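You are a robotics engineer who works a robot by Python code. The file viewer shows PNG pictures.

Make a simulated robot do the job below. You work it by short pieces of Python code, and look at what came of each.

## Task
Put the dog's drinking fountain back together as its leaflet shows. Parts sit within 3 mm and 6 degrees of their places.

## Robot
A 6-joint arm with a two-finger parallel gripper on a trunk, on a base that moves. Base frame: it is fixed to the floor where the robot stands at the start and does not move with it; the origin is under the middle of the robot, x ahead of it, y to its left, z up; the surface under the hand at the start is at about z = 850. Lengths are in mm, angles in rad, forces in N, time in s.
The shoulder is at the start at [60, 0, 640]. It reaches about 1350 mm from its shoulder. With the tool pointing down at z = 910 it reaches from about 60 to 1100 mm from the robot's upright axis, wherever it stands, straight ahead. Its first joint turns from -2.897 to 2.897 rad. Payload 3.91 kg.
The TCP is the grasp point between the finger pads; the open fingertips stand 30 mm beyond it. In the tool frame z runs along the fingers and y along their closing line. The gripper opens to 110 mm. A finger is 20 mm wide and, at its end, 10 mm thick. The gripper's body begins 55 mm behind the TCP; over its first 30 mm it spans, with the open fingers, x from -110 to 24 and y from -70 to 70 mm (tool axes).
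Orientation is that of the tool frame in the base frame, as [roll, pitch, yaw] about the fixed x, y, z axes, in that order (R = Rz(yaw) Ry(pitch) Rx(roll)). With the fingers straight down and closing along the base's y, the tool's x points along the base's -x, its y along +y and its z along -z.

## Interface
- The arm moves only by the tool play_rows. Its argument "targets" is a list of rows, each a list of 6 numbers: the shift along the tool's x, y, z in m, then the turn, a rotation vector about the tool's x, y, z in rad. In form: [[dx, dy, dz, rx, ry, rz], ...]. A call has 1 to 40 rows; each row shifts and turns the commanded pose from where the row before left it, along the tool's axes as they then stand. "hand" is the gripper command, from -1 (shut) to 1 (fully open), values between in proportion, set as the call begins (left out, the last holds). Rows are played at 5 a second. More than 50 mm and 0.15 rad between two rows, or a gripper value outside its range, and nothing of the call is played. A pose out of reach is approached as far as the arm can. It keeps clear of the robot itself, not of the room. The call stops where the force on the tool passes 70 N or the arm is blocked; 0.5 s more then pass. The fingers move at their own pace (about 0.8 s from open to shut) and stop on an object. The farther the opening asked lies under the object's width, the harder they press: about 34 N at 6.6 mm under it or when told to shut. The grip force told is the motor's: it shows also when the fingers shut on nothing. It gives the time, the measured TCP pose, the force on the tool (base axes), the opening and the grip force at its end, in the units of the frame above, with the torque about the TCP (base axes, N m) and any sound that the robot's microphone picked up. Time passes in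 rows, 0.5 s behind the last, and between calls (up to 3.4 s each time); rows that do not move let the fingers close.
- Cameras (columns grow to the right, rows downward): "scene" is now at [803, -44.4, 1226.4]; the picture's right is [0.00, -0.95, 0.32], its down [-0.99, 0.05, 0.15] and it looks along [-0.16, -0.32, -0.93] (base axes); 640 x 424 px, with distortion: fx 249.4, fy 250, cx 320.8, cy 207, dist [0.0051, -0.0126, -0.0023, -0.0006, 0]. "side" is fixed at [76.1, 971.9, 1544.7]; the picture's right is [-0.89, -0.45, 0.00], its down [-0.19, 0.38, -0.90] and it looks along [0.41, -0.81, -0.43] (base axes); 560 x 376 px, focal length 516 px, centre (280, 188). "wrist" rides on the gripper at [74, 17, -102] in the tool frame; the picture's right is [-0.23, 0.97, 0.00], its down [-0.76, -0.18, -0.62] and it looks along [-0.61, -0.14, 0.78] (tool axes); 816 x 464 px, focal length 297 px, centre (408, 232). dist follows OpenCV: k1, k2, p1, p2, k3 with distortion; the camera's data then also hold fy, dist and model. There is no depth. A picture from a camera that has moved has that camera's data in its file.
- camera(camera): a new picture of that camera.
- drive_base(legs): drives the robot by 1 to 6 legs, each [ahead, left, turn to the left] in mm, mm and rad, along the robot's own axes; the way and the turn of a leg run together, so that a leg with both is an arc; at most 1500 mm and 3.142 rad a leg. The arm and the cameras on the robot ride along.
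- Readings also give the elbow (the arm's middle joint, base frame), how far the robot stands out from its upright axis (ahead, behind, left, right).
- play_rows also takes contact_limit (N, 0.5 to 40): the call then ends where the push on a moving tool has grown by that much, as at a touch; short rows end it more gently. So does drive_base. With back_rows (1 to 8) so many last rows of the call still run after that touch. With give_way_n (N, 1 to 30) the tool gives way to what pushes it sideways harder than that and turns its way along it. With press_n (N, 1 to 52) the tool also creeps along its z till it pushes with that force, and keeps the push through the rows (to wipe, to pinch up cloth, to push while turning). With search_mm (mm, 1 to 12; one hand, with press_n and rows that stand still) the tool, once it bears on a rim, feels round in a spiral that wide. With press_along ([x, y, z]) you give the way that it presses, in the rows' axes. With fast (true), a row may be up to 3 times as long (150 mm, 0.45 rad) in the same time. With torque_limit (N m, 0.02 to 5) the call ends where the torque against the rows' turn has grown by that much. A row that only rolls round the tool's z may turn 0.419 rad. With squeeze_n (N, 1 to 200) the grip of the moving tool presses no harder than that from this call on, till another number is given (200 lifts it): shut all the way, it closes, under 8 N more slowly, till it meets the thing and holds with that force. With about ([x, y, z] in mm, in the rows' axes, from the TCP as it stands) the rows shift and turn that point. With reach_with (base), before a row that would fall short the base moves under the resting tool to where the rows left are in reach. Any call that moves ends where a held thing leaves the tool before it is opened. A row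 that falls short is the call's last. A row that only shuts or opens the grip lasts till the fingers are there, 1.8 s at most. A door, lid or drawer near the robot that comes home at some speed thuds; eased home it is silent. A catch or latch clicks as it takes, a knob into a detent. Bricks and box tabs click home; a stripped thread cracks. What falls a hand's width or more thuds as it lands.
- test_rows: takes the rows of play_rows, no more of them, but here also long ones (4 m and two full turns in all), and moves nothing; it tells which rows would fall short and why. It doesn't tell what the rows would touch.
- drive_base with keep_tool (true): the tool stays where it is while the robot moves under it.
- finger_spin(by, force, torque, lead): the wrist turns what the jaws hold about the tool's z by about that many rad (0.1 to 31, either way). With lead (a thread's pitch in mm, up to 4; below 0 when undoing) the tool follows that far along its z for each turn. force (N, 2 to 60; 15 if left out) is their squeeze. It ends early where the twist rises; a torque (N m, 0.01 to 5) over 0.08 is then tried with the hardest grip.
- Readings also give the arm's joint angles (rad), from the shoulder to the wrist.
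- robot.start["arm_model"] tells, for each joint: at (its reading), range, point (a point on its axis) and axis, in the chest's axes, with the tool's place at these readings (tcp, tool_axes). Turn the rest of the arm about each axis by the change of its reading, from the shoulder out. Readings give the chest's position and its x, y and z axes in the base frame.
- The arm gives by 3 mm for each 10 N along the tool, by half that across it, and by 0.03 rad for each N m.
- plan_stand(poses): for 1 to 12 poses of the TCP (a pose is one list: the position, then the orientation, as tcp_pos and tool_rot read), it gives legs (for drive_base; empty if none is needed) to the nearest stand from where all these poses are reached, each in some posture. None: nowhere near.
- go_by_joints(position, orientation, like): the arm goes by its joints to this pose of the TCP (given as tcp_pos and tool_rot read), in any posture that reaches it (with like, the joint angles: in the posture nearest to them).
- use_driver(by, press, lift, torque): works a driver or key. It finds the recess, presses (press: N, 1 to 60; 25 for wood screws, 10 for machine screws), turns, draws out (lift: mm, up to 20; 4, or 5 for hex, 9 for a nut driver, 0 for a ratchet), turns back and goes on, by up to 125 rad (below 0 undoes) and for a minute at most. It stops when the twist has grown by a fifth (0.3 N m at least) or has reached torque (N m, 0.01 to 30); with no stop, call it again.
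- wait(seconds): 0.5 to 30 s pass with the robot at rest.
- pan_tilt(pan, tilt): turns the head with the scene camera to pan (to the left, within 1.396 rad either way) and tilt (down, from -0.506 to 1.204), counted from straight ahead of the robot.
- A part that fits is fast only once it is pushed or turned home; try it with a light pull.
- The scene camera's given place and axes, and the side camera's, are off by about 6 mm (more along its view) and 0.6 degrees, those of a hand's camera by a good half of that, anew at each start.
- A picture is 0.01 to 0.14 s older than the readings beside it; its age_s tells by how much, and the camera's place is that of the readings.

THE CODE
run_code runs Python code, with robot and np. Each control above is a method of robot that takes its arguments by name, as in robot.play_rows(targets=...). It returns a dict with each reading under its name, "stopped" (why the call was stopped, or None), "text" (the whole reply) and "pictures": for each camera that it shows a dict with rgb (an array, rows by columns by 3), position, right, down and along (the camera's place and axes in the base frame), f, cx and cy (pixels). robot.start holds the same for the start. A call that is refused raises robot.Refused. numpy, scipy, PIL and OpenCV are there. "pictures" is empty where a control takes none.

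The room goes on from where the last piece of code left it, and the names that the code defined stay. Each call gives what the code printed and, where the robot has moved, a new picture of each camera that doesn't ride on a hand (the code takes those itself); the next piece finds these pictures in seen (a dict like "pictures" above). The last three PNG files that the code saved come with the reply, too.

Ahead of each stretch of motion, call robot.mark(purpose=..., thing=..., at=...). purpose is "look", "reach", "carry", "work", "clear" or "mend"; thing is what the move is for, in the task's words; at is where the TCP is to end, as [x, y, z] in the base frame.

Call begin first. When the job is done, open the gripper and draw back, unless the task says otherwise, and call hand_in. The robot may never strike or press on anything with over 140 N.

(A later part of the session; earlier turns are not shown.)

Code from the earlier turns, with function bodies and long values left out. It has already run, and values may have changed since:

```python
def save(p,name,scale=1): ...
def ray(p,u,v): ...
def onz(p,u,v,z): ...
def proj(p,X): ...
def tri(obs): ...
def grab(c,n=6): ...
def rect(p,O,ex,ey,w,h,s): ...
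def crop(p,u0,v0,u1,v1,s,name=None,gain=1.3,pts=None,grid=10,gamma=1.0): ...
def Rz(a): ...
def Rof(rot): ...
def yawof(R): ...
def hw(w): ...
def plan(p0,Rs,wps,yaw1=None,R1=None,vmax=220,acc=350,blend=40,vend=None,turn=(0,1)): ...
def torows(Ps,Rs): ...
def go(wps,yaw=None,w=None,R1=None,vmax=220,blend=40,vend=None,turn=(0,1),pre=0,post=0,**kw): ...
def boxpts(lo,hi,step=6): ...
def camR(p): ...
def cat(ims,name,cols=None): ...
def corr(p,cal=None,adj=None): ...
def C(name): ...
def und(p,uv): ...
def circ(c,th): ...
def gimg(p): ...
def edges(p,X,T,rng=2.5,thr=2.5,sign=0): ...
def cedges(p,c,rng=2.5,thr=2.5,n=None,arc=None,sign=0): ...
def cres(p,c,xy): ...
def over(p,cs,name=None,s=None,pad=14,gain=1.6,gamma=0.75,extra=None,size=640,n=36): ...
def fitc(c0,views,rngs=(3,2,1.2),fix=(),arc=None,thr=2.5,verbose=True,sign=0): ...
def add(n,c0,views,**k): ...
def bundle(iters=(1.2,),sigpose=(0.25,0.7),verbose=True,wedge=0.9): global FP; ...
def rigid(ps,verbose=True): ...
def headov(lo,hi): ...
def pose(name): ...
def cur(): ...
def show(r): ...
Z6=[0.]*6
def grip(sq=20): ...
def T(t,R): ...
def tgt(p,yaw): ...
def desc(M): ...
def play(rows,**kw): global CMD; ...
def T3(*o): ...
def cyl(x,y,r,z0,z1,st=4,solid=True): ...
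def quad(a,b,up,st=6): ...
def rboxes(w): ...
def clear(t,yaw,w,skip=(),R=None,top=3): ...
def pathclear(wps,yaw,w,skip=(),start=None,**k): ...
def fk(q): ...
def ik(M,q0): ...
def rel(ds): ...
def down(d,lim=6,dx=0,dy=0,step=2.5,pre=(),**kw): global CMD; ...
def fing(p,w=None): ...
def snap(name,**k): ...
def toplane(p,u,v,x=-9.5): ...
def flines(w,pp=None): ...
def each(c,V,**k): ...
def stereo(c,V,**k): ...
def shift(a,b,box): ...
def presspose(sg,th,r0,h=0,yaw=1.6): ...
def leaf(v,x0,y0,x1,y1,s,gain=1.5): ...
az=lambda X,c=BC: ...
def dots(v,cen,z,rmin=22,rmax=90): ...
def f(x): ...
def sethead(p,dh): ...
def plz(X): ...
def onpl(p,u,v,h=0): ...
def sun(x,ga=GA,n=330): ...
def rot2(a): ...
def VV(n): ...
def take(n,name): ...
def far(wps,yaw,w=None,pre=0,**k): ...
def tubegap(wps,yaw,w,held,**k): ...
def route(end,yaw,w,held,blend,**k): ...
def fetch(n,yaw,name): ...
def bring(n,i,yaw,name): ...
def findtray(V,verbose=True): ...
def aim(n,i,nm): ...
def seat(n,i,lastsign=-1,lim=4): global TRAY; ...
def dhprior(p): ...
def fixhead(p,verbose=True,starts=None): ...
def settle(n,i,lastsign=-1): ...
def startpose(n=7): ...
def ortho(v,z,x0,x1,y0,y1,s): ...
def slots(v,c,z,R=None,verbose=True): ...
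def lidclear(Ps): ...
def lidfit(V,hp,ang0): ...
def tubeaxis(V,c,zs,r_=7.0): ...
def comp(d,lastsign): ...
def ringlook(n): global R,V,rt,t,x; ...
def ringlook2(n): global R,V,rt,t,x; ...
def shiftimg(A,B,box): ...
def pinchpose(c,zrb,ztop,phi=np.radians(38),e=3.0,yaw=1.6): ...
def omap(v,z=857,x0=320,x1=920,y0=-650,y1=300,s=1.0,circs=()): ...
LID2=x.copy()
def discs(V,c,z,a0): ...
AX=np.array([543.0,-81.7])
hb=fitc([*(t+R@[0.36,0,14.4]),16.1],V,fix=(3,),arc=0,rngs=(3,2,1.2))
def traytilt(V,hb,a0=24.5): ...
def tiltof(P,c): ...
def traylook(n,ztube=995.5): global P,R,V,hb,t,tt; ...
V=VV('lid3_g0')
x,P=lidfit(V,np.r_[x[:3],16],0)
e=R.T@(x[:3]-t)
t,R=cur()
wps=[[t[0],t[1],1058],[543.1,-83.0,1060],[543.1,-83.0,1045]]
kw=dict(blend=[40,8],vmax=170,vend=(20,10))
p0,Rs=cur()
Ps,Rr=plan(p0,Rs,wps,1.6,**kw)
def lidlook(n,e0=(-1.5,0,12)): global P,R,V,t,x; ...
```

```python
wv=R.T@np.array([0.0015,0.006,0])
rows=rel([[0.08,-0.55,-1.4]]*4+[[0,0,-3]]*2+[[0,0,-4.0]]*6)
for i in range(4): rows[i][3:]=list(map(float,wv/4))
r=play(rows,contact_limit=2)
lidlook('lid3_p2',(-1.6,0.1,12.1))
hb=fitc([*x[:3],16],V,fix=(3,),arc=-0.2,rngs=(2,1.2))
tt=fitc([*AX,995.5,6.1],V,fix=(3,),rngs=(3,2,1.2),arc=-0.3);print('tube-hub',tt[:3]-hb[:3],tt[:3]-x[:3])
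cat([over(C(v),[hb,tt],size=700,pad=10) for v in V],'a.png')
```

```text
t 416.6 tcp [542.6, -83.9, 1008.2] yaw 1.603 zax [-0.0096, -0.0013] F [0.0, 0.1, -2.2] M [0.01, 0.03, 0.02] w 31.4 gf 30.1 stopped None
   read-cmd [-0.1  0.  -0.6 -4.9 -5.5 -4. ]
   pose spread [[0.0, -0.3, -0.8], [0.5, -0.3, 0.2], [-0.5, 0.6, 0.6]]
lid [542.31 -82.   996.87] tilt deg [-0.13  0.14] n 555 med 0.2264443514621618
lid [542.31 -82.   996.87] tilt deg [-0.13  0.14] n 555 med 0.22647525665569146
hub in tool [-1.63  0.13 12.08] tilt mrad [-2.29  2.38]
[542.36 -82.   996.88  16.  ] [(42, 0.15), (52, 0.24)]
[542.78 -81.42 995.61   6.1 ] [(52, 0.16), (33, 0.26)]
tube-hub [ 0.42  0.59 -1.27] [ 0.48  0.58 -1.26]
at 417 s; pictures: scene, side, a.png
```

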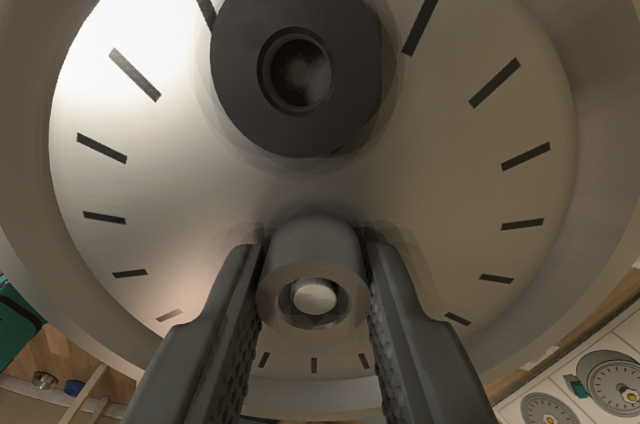

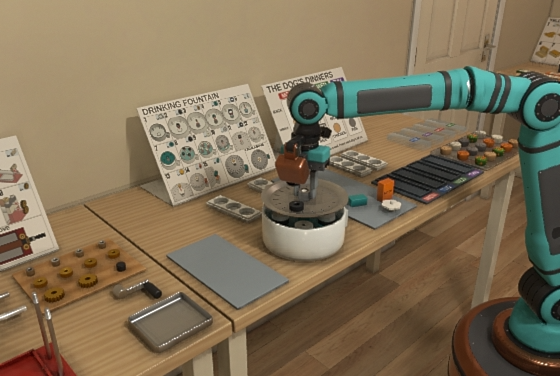

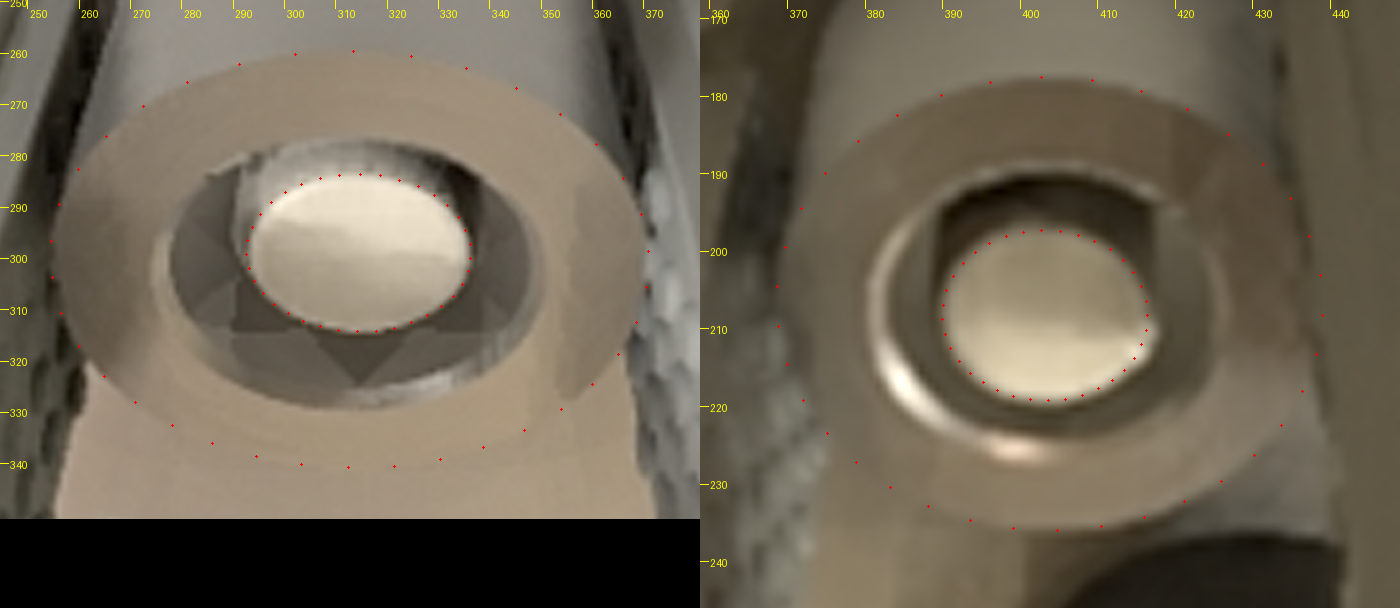

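```python
r=play(rel([[0.16,0.15,-1.3]]*3+[[0,0,-1.0]]),contact_limit=2)
def hubtube(n):
    global hb,tt
    lidlook(n,(-1.6,0.1,12.1));hb=fitc([*x[:3],16],V,fix=(3,),arc=-0.2,rngs=(2,1.2))
    tt=fitc([*x[:2],995.5,6.1],V,fix=(3,),rngs=(3,2,1.2),arc=-0.3);print('tube-hub',tt[:3]-hb[:3],tt[:3]-x[:3])
hubtube('lid3_p3')
```

```text
t 417.8 tcp [542.6, -85.4, 1003.9] yaw 1.603 zax [-0.0096, -0.0013] F [0.6, -0.2, -2.0] M [0.01, -0.02, -0.03] w 31.4 gf 31.0 stopped None
   read-cmd [-0.6 -2.   0.  -4.9 -5.5 -4. ]
   pose spread [[0.1, -1.0, -0.3], [0.9, 0.2, 0.2], [-1.0, 0.8, 0.1]]
lid [542.16 -82.76 992.12] tilt deg [-0.15  0.2 ] n 554 med 0.23614909647834256
lid [542.16 -82.76 992.12] tilt deg [-0.15  0.2 ] n 554 med 0.23624231698329606
hub in tool [-1.63  0.13 12.09] tilt mrad [-2.7   3.42]
[542.21 -82.76 992.13  16.  ] [(44, 0.16), (51, 0.22)]
[542.44 -81.96 995.27   6.1 ] [(50, 0.12), (32, 0.26)]
tube-hub [0.23 0.8  3.14] [0.28 0.8  3.15]
at 418 s; pictures: scene, side
```

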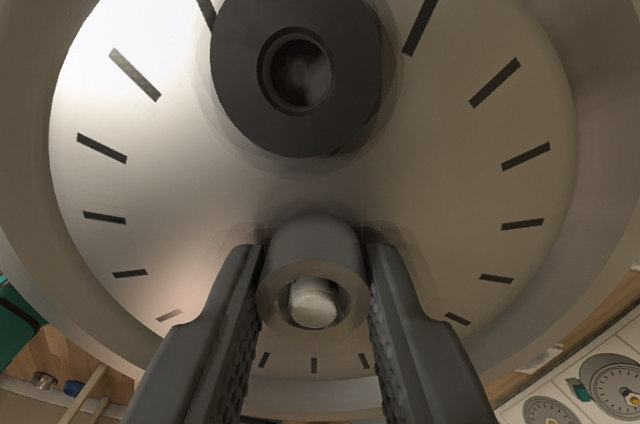

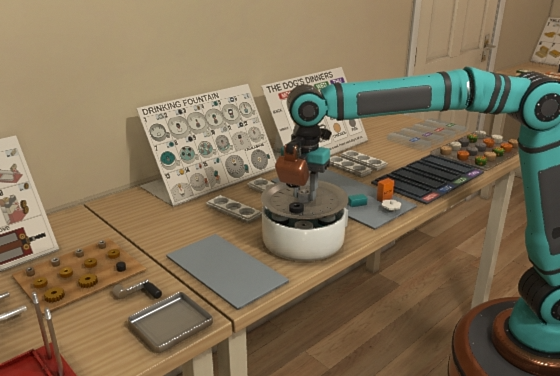

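```python
r=play(rel([[0.08,0.23,-0.3]]*3),contact_limit=2)
hubtube('lid3_p4')
```

```text
t 419.0 tcp [544.9, -83.7, 1002.6] yaw 1.603 zax [-0.0096, -0.0013] F [0.0, -0.6, -2.3] M [0.0, 0.01, 0.0] w 31.4 gf 30.7 stopped None
   read-cmd [ 1.5 -1.  -0.4 -4.9 -5.5 -4. ]
   pose spread [[0.7, -0.4, -0.3], [0.3, -0.0, 0.2], [-1.0, 0.4, 0.2]]
lid [543.89 -81.74 990.83] tilt deg [-0.17  0.17] n 572 med 0.23502431044953098
lid [543.89 -81.74 990.83] tilt deg [-0.17  0.17] n 572 med 0.23497694458792714
hub in tool [-1.62  0.13 12.08] tilt mrad [-2.88  2.88]
[543.94 -81.75 990.86  16.  ] [(53, 0.17), (50, 0.2)]
[543.   -81.85 995.55   6.1 ] [(55, 0.29), (35, 0.34)]
tube-hub [-0.94 -0.1   4.69] [-0.89 -0.11  4.72]
at 419 s; pictures: scene, side
```

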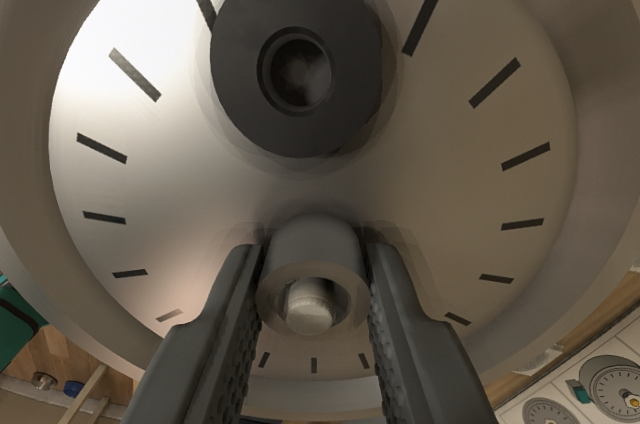

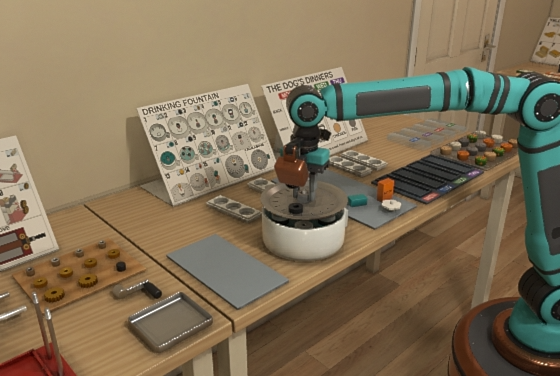

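```python
r=play(rel([[-0.2,-0.05,-0.4]]*3),contact_limit=2)
hubtube('lid3_p5')
```

```text
t 420.0 tcp [542.4, -83.5, 1002.1] yaw 1.603 zax [-0.0096, -0.0013] F [-0.3, -1.2, -1.3] M [0.02, 0.0, 0.01] w 31.4 gf 30.2 stopped None
   read-cmd [-0.4 -0.7  0.3 -4.9 -5.5 -4. ]
   pose spread [[0.3, -0.3, 0.1], [0.3, -0.5, 0.1], [-0.5, 0.8, -0.1]]
lid [541.82 -81.57 989.92] tilt deg [-0.16  0.13] n 573 med 0.21765592610637807
lid [541.82 -81.57 989.92] tilt deg [-0.16  0.13] n 573 med 0.21717685218749214
hub in tool [-1.63  0.14 12.09] tilt mrad [-2.83  2.27]
[541.86 -81.58 989.94  16.  ] [(59, 0.16), (49, 0.21)]
[542.86 -81.4  995.56   6.1 ] [(55, 0.27), (35, 0.42)]
tube-hub [1.   0.19 5.62] [1.04 0.17 5.64]
at 420 s; pictures: scene, side
```

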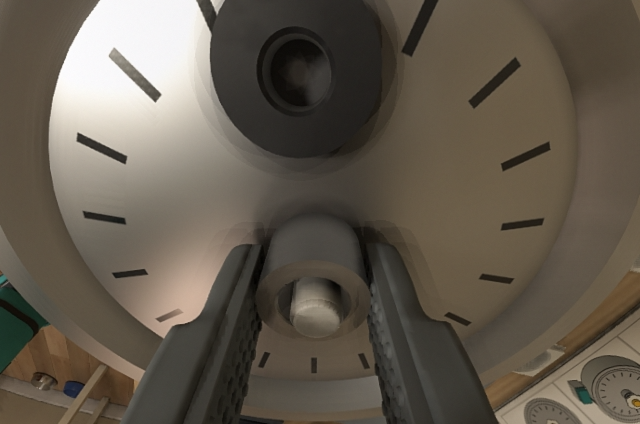

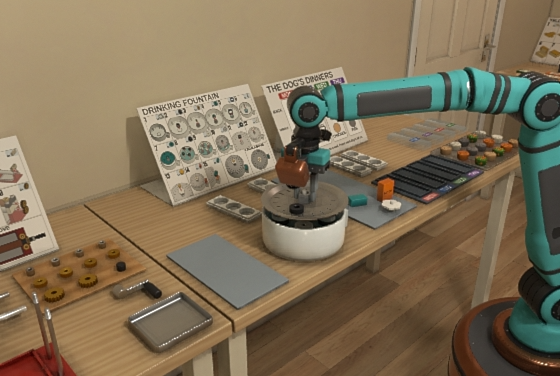

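```python
r=play(rel([[0.3,0,-0.3],[0.2,0,-0.5],[0,0,-0.8],[0,0,-1.2],[0,0,-2]]+[[0,0,-3.0]]*7+[[0,0,-1.2]]+[[0,0,-0.7]]*5),contact_limit=2)
lidlook('lid3_p6',(-1.6,0.1,12.1));tubeaxis(V,x,np.linspace(968,982,8))
```

```text
t 424.0 tcp [544.3, -83.3, 974.0] yaw 1.603 zax [-0.0046, -0.0011] F [0.1, 0.2, -0.9] M [0.05, -0.05, 0.0] w 31.3 gf 30.0 stopped stopped in row 18: the force on the tool changed by as much as was asked; the commanded pose now lies on the row's line, as far along as the tool got
    stopped in row 18: the force on the tool changed by as much as was asked; the commanded pose now lies on the row's line, as far along as the tool got
   read-cmd [ 0.9 -0.7  2.7  0.1 -5.3 -4. ]
   pose spread [[0.7, -0.6, -0.1], [0.7, -0.1, 0.1], [-1.4, 0.8, 0.0]]
lid [543.31 -81.08 962.05] tilt deg [-0.04 -0.02] n 521 med 0.23917017216987654
lid [543.31 -81.08 962.05] tilt deg [-0.04 -0.02] n 519 med 0.23929424904090102
hub in tool [-1.61  0.14 12.05] tilt mrad [-0.73 -0.28]
lid3_p6_sc n [ 1.   -0.01] edges [-0.19  0.3 ] centre [543.37 -81.08]
lid3_p6_wr n [-0.98  0.22] edges [0.38 0.2 ] centre [543.03 -81.01]
at 424 s; pictures: scene, side
```

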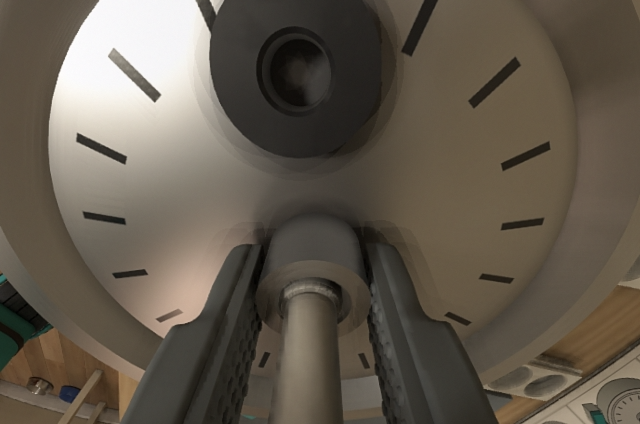

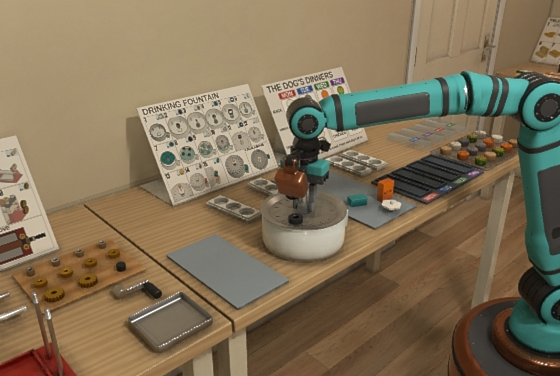

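```python
LX=x.copy()
rt=fitc([541,-26,x[2]-23.85+11.9,17.96],V,fix=(2,3),rngs=(6,4,2,1.2))
robot.mark(purpose='reach',thing='ring',at=[float(rt[0]),float(rt[1]),970.5])
r=go([[rt[0],rt[1],971.5]],yaw=1.6,w=48,pre=3,vmax=80,vend=(20,5))
o=snap('ring2_g0');V=VV('ring2_g0');t,R=cur()
rt=fitc(rt,V,fix=(3,),arc=-0.2,rngs=(3,2,1.2));print('ring in tool',R.T@(rt[:3]-t),t,np.round(R[:2,2],4).tolist())
cat([over(C(v),[rt],size=700,pad=40) for v in V],'a.png')
```

```text
[539.06 -25.32 950.1   17.96] [(48, 0.13), (24, 0.39)]
t 426.4 tcp [539.9, -26.1, 971.2] yaw 1.603 zax [0.0014, 0.006] F [0.7, -0.2, 0.4] M [-0.04, 0.02, 0.03] w 48.3 gf 0.0 stopped None
   read-cmd [ 1.2 -0.8  2.2  0.5  0.9 -1.4]
   rows 9 miss [ 0.84 -0.78 -0.3 ]
   pose spread [[0.6, -1.5, -0.2], [0.1, 0.1, 0.3], [-0.8, 1.4, -0.1]]
[539.63 -25.24 949.3   17.96] [(63, 0.13), (57, 0.15)]
ring in tool [ 0.74 -0.31 22.1 ] [539.27 -24.6  971.4 ] [0.001, 0.0043]
at 426 s; pictures: scene, side, a.png
```

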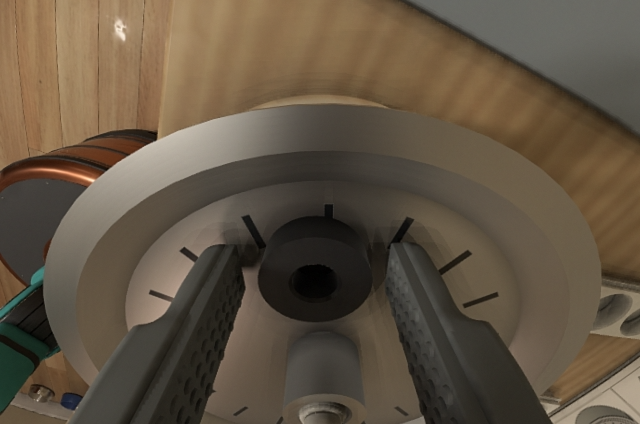

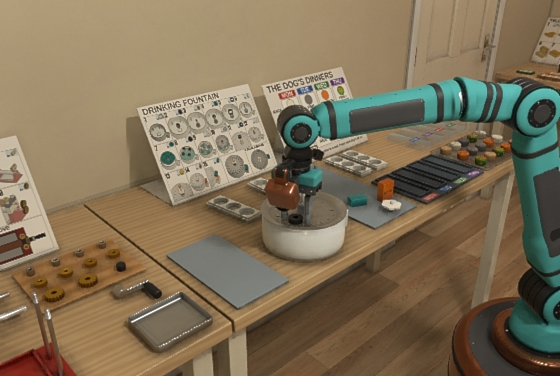

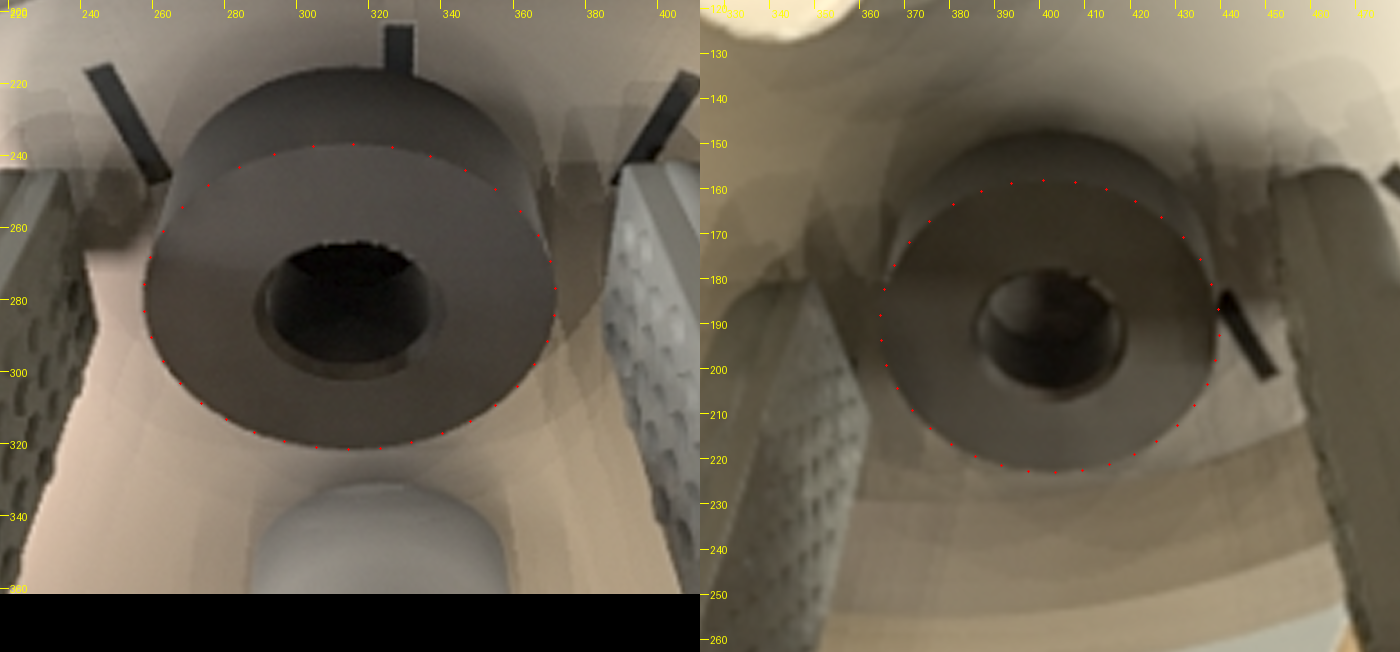

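```python
r=grip(8);t,R=cur()
robot.mark(purpose='carry',thing='ring',at=[543.1,-80.6,1028])
if r['gripper_force']>2:
    r=go([[t[0],t[1],1052],[543.1,-80.8,1052],[543.1,-80.8,1036]],yaw=1.6,blend=[25,10],vmax=110,vend=(18,8))
def ringlook3(n,e0=(0.74,0,22.1)):
    global V,t,R,rt,x
    o=snap(n);V=VV(n);t,R=cur()
    rt=fitc([*(t+R@np.array(e0)),17.96],V,fix=(3,),arc=-0.3,rngs=(2,1.2));print('ring in tool',R.T@(rt[:3]-t),t)
    x,P=lidfit(V,np.r_[LX[:3],16],0);x,P=lidfit(V,np.r_[x[:3],16],0);print('lid-ring',x[:2]-rt[:2],'gap',rt[2]-11.9-(x[2]+33.7))
    cat([over(C(v),[rt,[*x[:2],x[2]+33.7,6.1],[*x[:3],16],[*x[:2],x[2]+1.7,7]],size=800,pad=10) for v in V],'a.png')
ringlook3('ring2_p')
tubeaxis(V,x,np.linspace(966,974,8))
```

```text
t 427.8 tcp [539.8, -26.4, 970.9] yaw 1.603 zax [-0.0016, 0.0009] F [0.1, -0.9, 1.2] M [0.05, 0.03, -0.01] w 34.9 gf 6.5 stopped None
    mean force: [-0.15, -0.18, 0.34]
   read-cmd [ 1.1 -1.1  1.9 -2.5 -4.2 -1.4]
t 430.4 tcp [543.6, -79.8, 1036.4] yaw 1.595 zax [0.0045, 0.0021] F [0.2, -0.6, -0.1] M [-0.03, 0.0, 0.03] w 34.9 gf 6.0 stopped None
   read-cmd [ 1.7  0.2  2.5  2.  -2.  -6.8]
   rows 10 miss [0.5 1.  0.4]
   pose spread [[1.0, 0.1, 0.2], [0.1, -0.4, 0.3], [-1.2, 0.3, -0.6]]
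[ 542.63  -80.65 1014.52   17.96] [(53, 0.22), (58, 0.26)]
ring in tool [ 0.77  0.08 21.65] [ 542.57  -79.9  1036.17]
lid [544.23 -80.89 961.27] tilt deg [-0.06 -0.03] n 602 med 0.21201895555890676
lid [544.23 -80.89 961.27] tilt deg [-0.06 -0.03] n 602 med 0.21224600162554264
lid-ring [ 1.6  -0.24] gap 7.648108973098033
ring2_p_sc n [1.   0.02] edges [-0.67 -0.64] centre [543.58 -80.9 ]
ring2_p_wr n [-0.96  0.27] edges [ 0.45 -0.75] centre [544.38 -80.93]
at 430 s; pictures: scene, side, a.png
```

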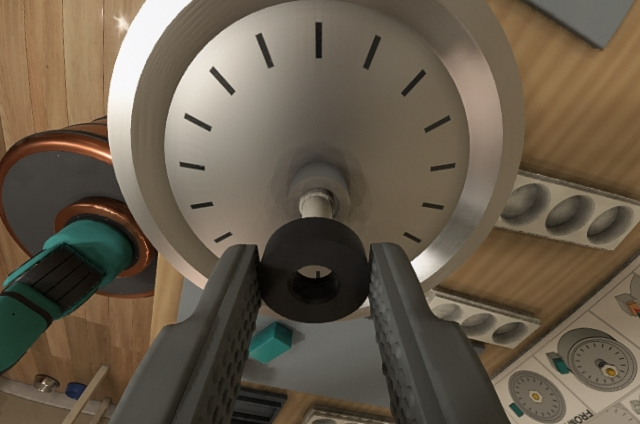

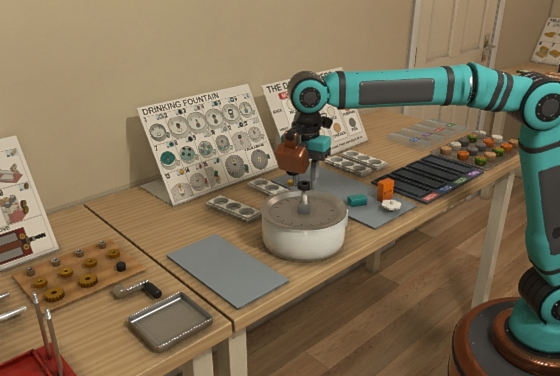

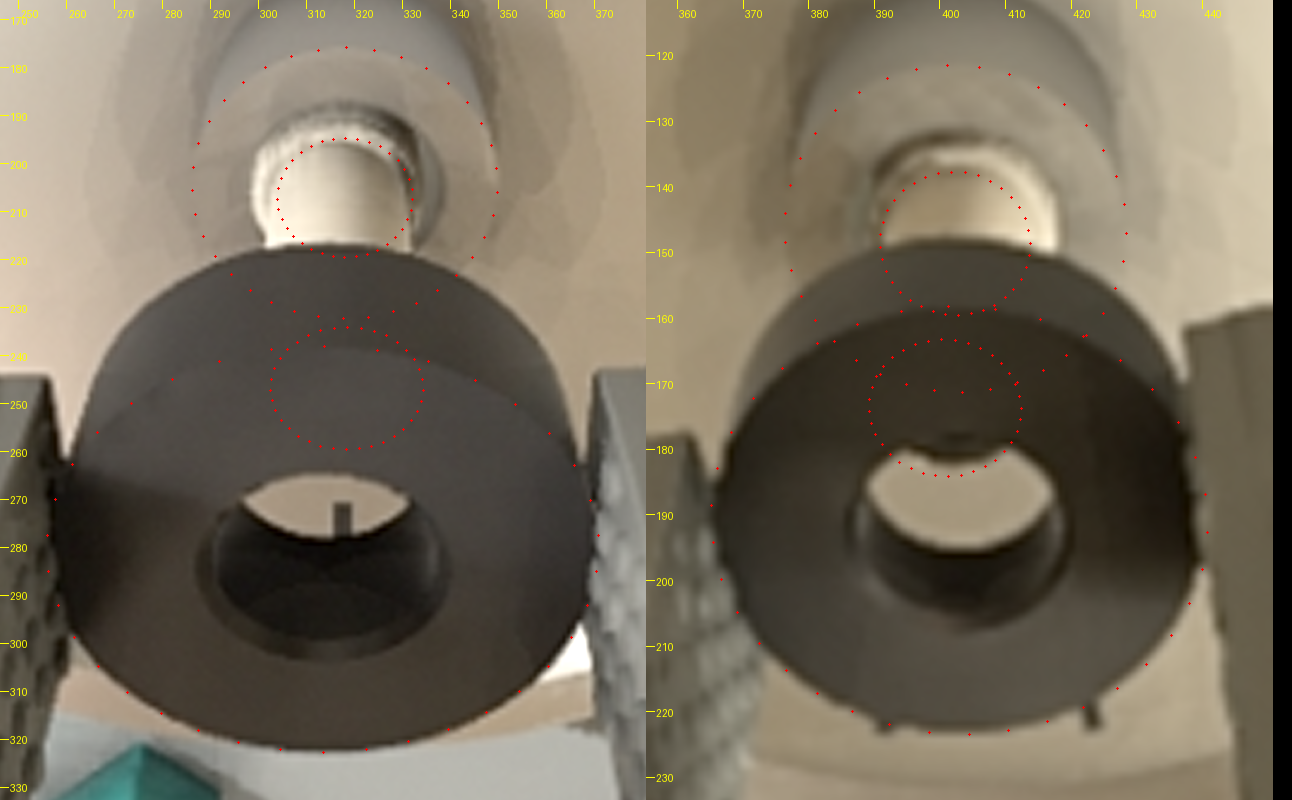

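```python
TO=np.array([-0.6,-0.5])
r=play(rel([[0.3,-0.22,-1.8]]*3+[[0,0,-1.0],[0,0,-0.7]]),contact_limit=1.5)
ringlook3('ring2_p2',(0.77,0.08,21.65));print('tube-ring',x[:2]+TO-rt[:2])
cat([over(C(v),[rt,[*(x[:2]+TO),x[2]+33.7,6.1],[*rt[:2],rt[2]-11.1,7.34]],size=800,pad=5) for v in V],'a.png')
```

```text
t 431.8 tcp [542.9, -81.0, 1029.2] yaw 1.595 zax [0.0045, 0.0021] F [0.2, 0.4, -0.1] M [-0.02, 0.01, -0.01] w 34.9 gf 6.0 stopped None
   read-cmd [ 0.1 -0.4  2.4  2.  -2.  -6.8]
   pose spread [[0.5, -0.3, 0.1], [0.6, 0.3, 0.0], [-1.1, 0.0, -0.1]]
[ 542.44  -81.45 1007.42   17.96] [(50, 0.22), (58, 0.26)]
ring in tool [ 0.78  0.06 21.68] [ 542.38  -80.7  1029.11]
lid [543.46 -81.16 961.53] tilt deg [-0.02 -0.11] n 608 med 0.22178943767756035
lid [543.46 -81.16 961.53] tilt deg [-0.02 -0.11] n 608 med 0.22189020570354345
lid-ring [1.03 0.28] gap 0.2913474804776115
tube-ring [ 0.43 -0.22]
at 432 s; pictures: scene, side, a.png
```

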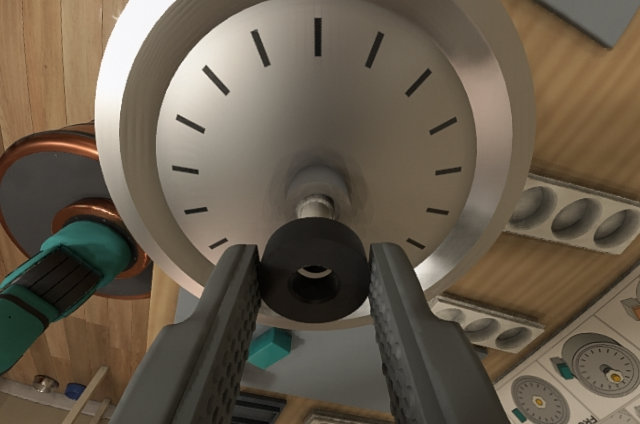

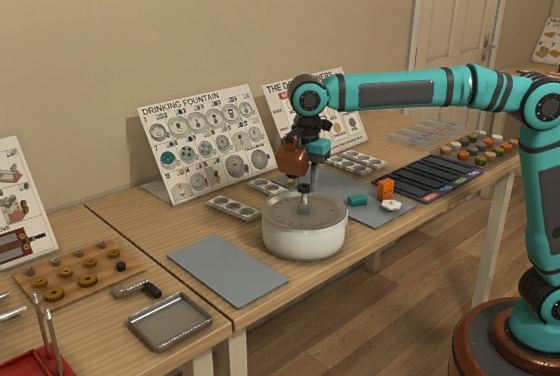

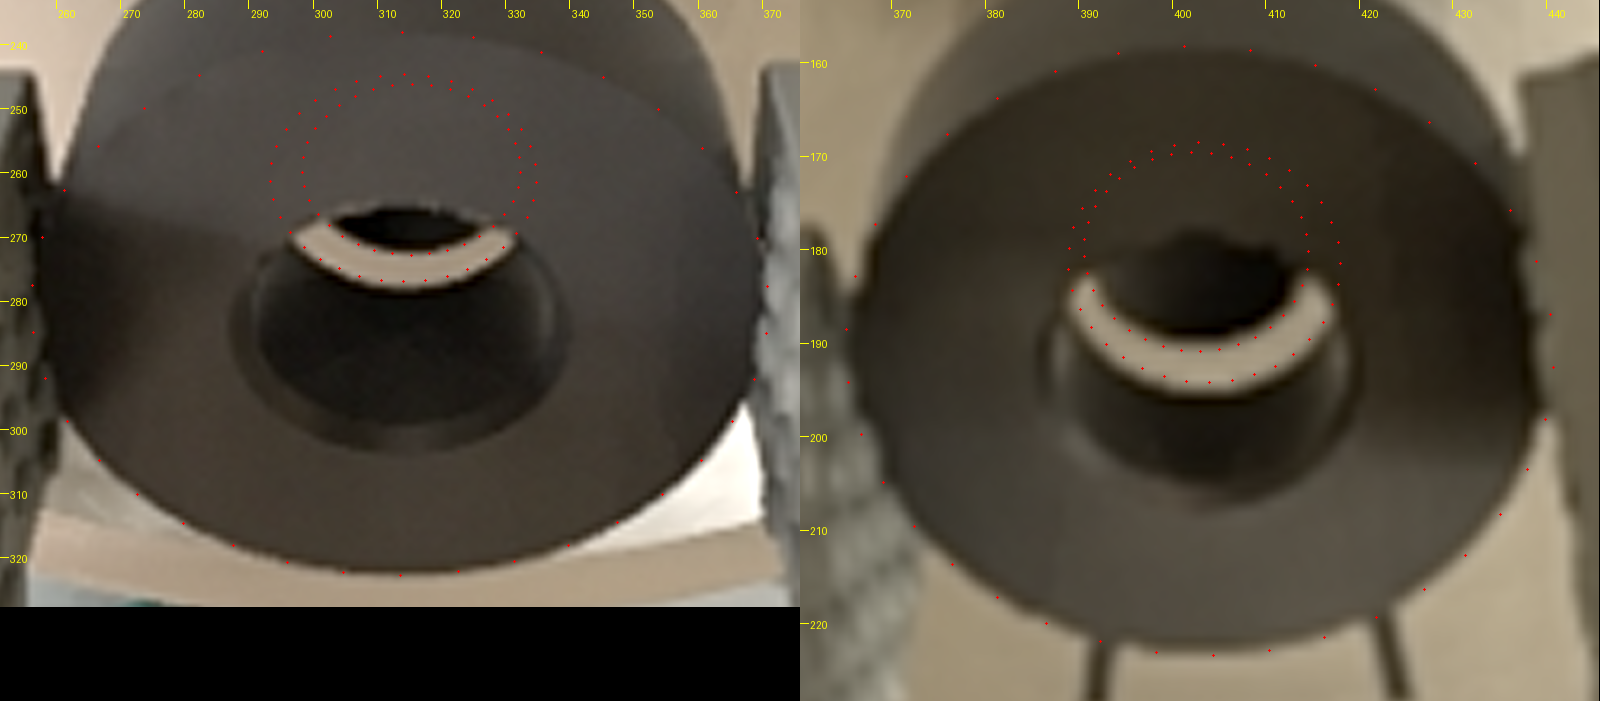

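```python
r=play(rel([[0.1,-0.05,-0.7]]*3),contact_limit=1.2)
if 'heard' not in r['text']:
    r=play([Z6]*2,hand=hw(41))
o=snap('ring2_d');V=VV('ring2_d');t,R=cur()
x,P=lidfit(V,np.r_[x[:3],16],0)
rt=fitc([*(x[:2]+TO),x[2]+12.9,17.96],V,fix=(3,),arc=None,rngs=(3,2,1.2));tt=fitc([*(x[:2]+TO),x[2]+33.7,6.1],V,fix=(3,),rngs=(3,2,1.2),arc=-0.3)
print('ring-lid',rt[:3]-x[:3],'tube-ring',tt[:3]-rt[:3],'tube in tool',R.T@(tt[:3]-t))
cat([over(C(v),[rt,tt],size=800,pad=40) for v in V],'a.png')
```

```text
t 432.6 tcp [541.8, -80.7, 1028.1] yaw 1.595 zax [0.0045, 0.0021] F [0.1, -0.7, -0.5] M [-0.01, -0.02, 0.02] w 34.9 gf 5.8 stopped None
   read-cmd [-1.3  0.   3.4  2.  -2.  -6.8]
t 433.4 tcp [542.0, -80.8, 1027.8] yaw 1.595 zax [0.0036, 0.0001] F [1.2, -0.2, -0.3] M [0.02, 0.01, -0.02] w 41.1 gf 0.1 stopped None
    mean force: [-0.08, -0.28, -0.3]
   read-cmd [-1.1 -0.1  3.1  1.1 -4.  -6.8]
   pose spread [[-0.5, -0.8, 0.5], [0.7, -0.6, -0.1], [-0.2, 1.3, -0.4]]
lid [543.49 -80.01 961.79] tilt deg [-0.25 -0.  ] n 579 med 0.23785862725991758
[542.69 -81.31 974.61  17.96] [(59, 0.17), (65, 0.2)]
[542.34 -80.64 995.68   6.1 ] [(33, 0.4), (25, 0.14)]
ring-lid [-0.8  -1.3  12.82] tube-ring [-0.35  0.67 21.07] tube in tool [ 0.61  0.26 31.65]
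at 433 s; pictures: scene, side, a.png
```

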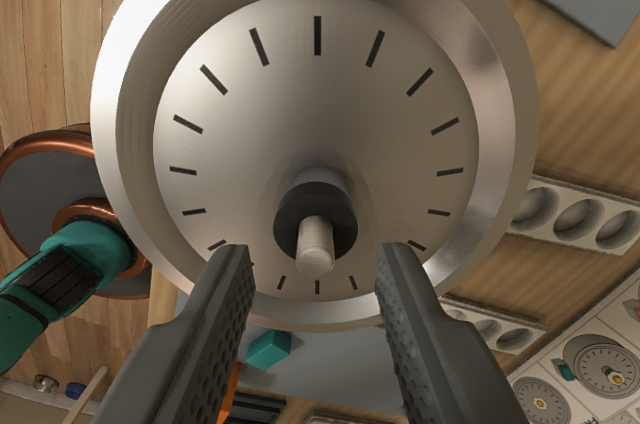

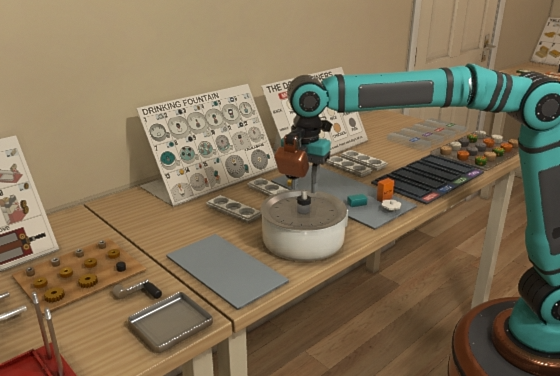

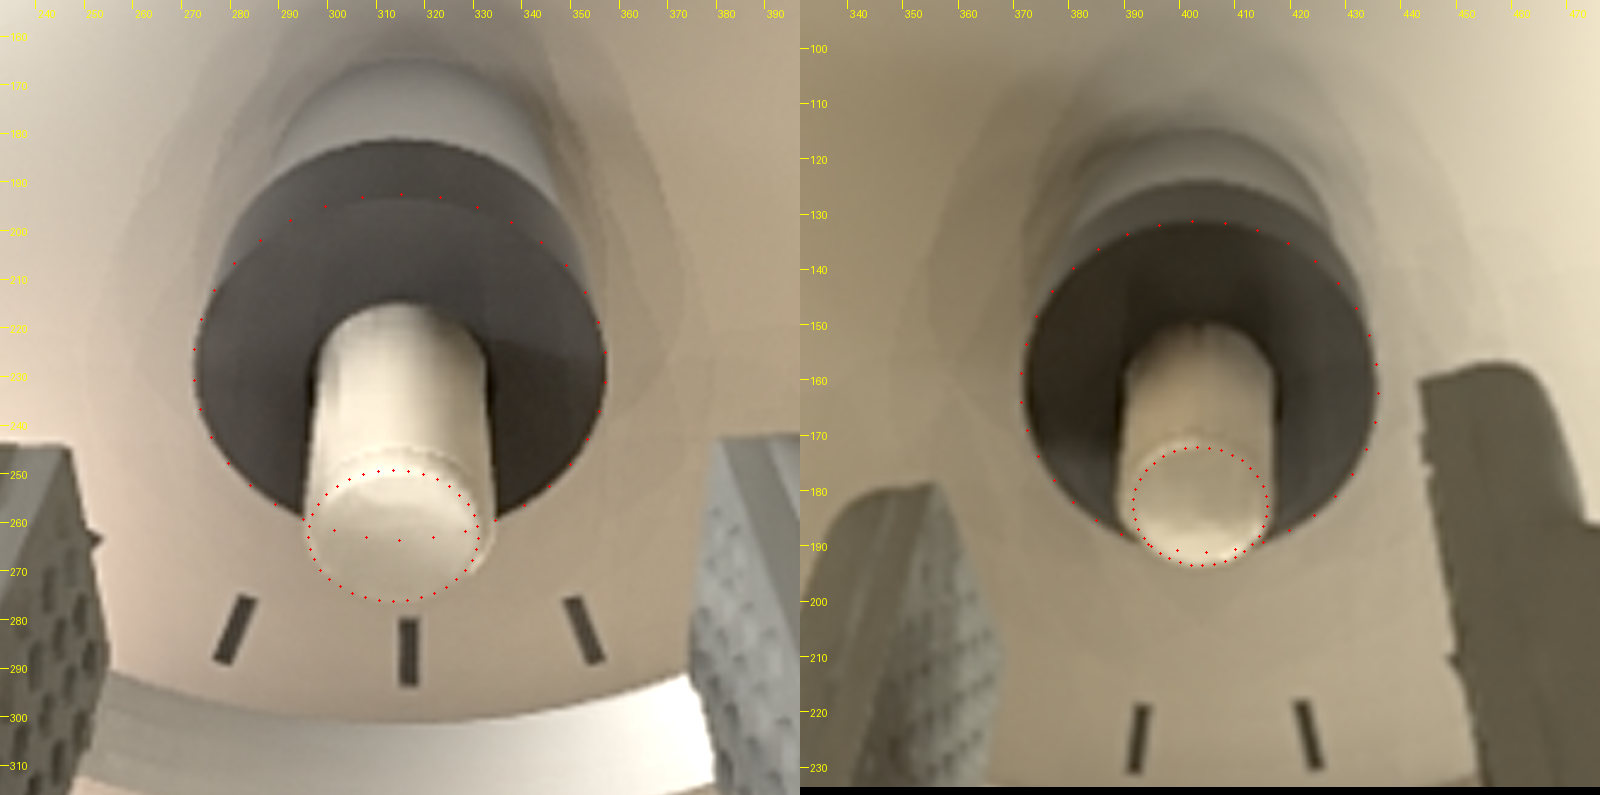

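```python
for n,zr in (('ring2_d',None),('rw2',None),('rw3',None),('tp_h',None),('rw0',None)):
    V_=VV(n);x_,_=lidfit(V_,np.r_[{'ring2_d':x[:3],'rw0':[545.2,-80.8,961.7]}.get(n,[542.3,-81.4,961.6]),16],0)
    out=[]
    for v in V_:
        a=fitc([*x_[:2],x_[2]+(12.8 if n in('ring2_d','rw2','rw3') else 13.35),17.96],[v],fix=(2,3),rngs=(4,3,2,1.2),verbose=False)
        b=fitc([*a[:2],x_[2]+33.7,6.0],[v],fix=(2,3),rngs=(3,2,1.2),verbose=False,arc=-0.3) if n!='tp_h' else a
        out.append(np.round(a[:2]-b[:2],2).tolist())
    print(n,'ring-tube per view',out)
tubeaxis(V,rt,np.linspace(979,992,10))
```

```text
lid [543.5  -80.01 961.79] tilt deg [-0.25 -0.  ] n 580 med 0.23895891446370304
ring2_d ring-tube per view [[-0.02, -0.35], [0.66, -0.62]]
lid [542.08 -81.87 961.52] tilt deg [-0.16  0.29] n 508 med 0.231607695844578
rw2 ring-tube per view [[0.12, 0.12], [1.05, 0.0]]
lid [542.53 -80.95 961.84] tilt deg [-0.02  0.14] n 491 med 0.22915904050788702
rw3 ring-tube per view [[0.24, 0.49], [0.77, 0.51]]
lid [542.16 -81.21 961.35] tilt deg [ 0.07 -0.15] n 554 med 0.22910696517636409
tp_h ring-tube per view [[0.0, 0.0], [0.0, 0.0]]
lid [545.2  -80.74 961.66] tilt deg [-0.37 -0.04] n 500 med 0.3030047429726034
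rw0 ring-tube per view [[-0.36, -0.18], [0.11, -0.06]]
ring2_d_sc n [ 1.   -0.01] edges [ 0.22 -0.06] centre [542.77 -81.31]
ring2_d_wr n [-0.97  0.25] edges [ 0.04 -0.19] centre [542.76 -81.32]
at 433 s; pictures: none, as the robot has not moved
```

```python
robot.mark(purpose='work',thing='ring',at=[542.6,-81,1005])
t,R=cur();tipz=t[2]-30;gap=tipz-rt[2];print('gap',gap)
d=gap-1.8
r=play(rel([[0.2,-0.1,-d*0.15],[0.2,-0.1,-d*0.3],[0,0,-d*0.3],[0,0,-d*0.17],[0,0,-d*0.08]]),hand=hw(23),squeeze_n=200)
o=snap('ring2_t');V=VV('ring2_t');t,R=cur()
rt=fitc(rt,V,fix=(3,),arc=None,rngs=(2,1.2));print('ring in tool',R.T@(rt[:3]-t))
cat([over(C(v),[rt],size=700,pad=40) for v in V],'a.png')
```

```text
gap 22.71845216884867
t 434.6 tcp [543.8, -81.1, 1006.9] yaw 1.595 zax [0.0036, 0.0001] F [0.4, -0.2, 0.0] M [0.03, 0.01, 0.0] w 23.0 gf 0.0 stopped None
   read-cmd [ 0.3 -0.2  3.1  1.1 -4.  -6.8]
   pose spread [[0.3, -0.2, 0.1], [-0.0, 0.1, -0.1], [-0.3, 0.2, 0.0]]
[543.35 -82.17 974.41  17.96] [(41, 0.55), (43, 0.27)]
ring in tool [ 1.26  0.22 32.41]
at 435 s; pictures: scene, side, a.png
```

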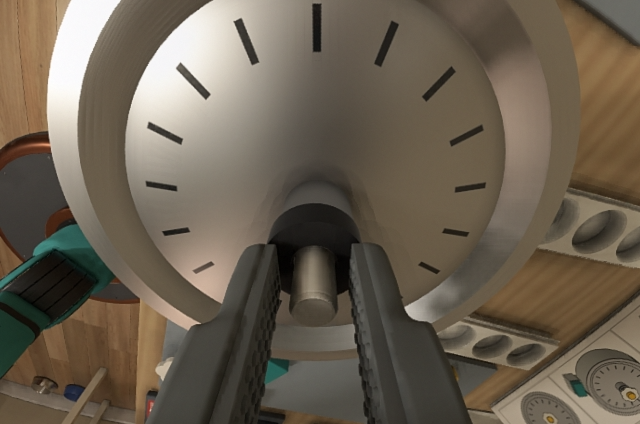

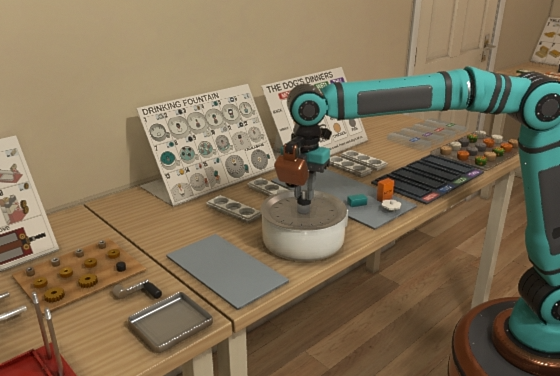

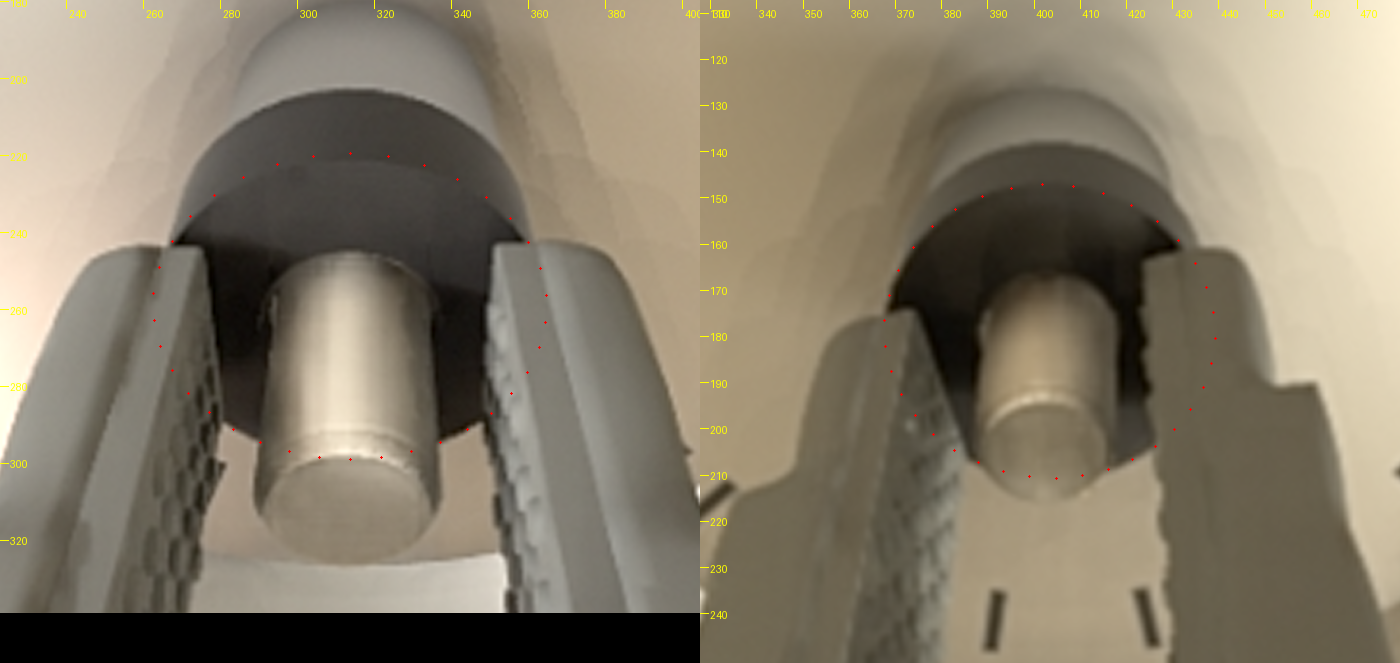

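```python
r=play(rel([[0,0,-0.6],[0,0,-0.5]]+[[0,0,-0.25]]*14+[[0,0,2.5],[0,0,2.5]]),contact_limit=1.0,back_rows=2)
o=snap('ring2_s');V=VV('ring2_s');t,R=cur()
x,P=lidfit(V,np.r_[x[:3],16],0);x,P=lidfit(V,np.r_[x[:3],16],0)
rt=fitc(rt,V,fix=(3,),arc=None,rngs=(3,2,1.2));tt=fitc([*rt[:2],x[2]+33.7,6.1],V,fix=(3,),rngs=(3,2,1.2),arc=-0.3)
print('ring-lid',rt[:3]-x[:3],'tube-ring',tt[:3]-rt[:3],'tube-lid',tt[:3]-x[:3])
cat([over(C(v),[rt,tt],size=700,pad=40) for v in V],'a.png')
```

```text
t 437.5 tcp [544.1, -80.5, 1009.4] yaw 1.595 zax [0.0036, 0.0001] F [-1.0, 1.0, 0.5] M [0.0, 0.0, 0.0] w 23.0 gf 0.1 stopped None
    a touch in row 8; it went on from row 17
   read-cmd [ 0.6  0.4  5.2  1.1 -4.  -6.8]
   pose spread [[0.1, 0.1, -0.0], [0.9, -0.4, 0.1], [-1.0, 0.4, -0.1]]
lid [543.12 -80.44 962.16] tilt deg [-0.29 -0.13] n 560 med 0.2597201546858836
lid [543.12 -80.44 962.16] tilt deg [-0.29 -0.14] n 559 med 0.2593554841503967
[542.42 -81.84 975.32  17.96] [(41, 0.39), (38, 0.26)]
[542.72 -81.45 995.66   6.1 ] [(46, 0.29), (32, 0.26)]
ring-lid [-0.7  -1.41 13.16] tube-ring [ 0.3   0.39 20.34] tube-lid [-0.4  -1.01 33.5 ]
at 437 s; pictures: scene, side, a.png
```

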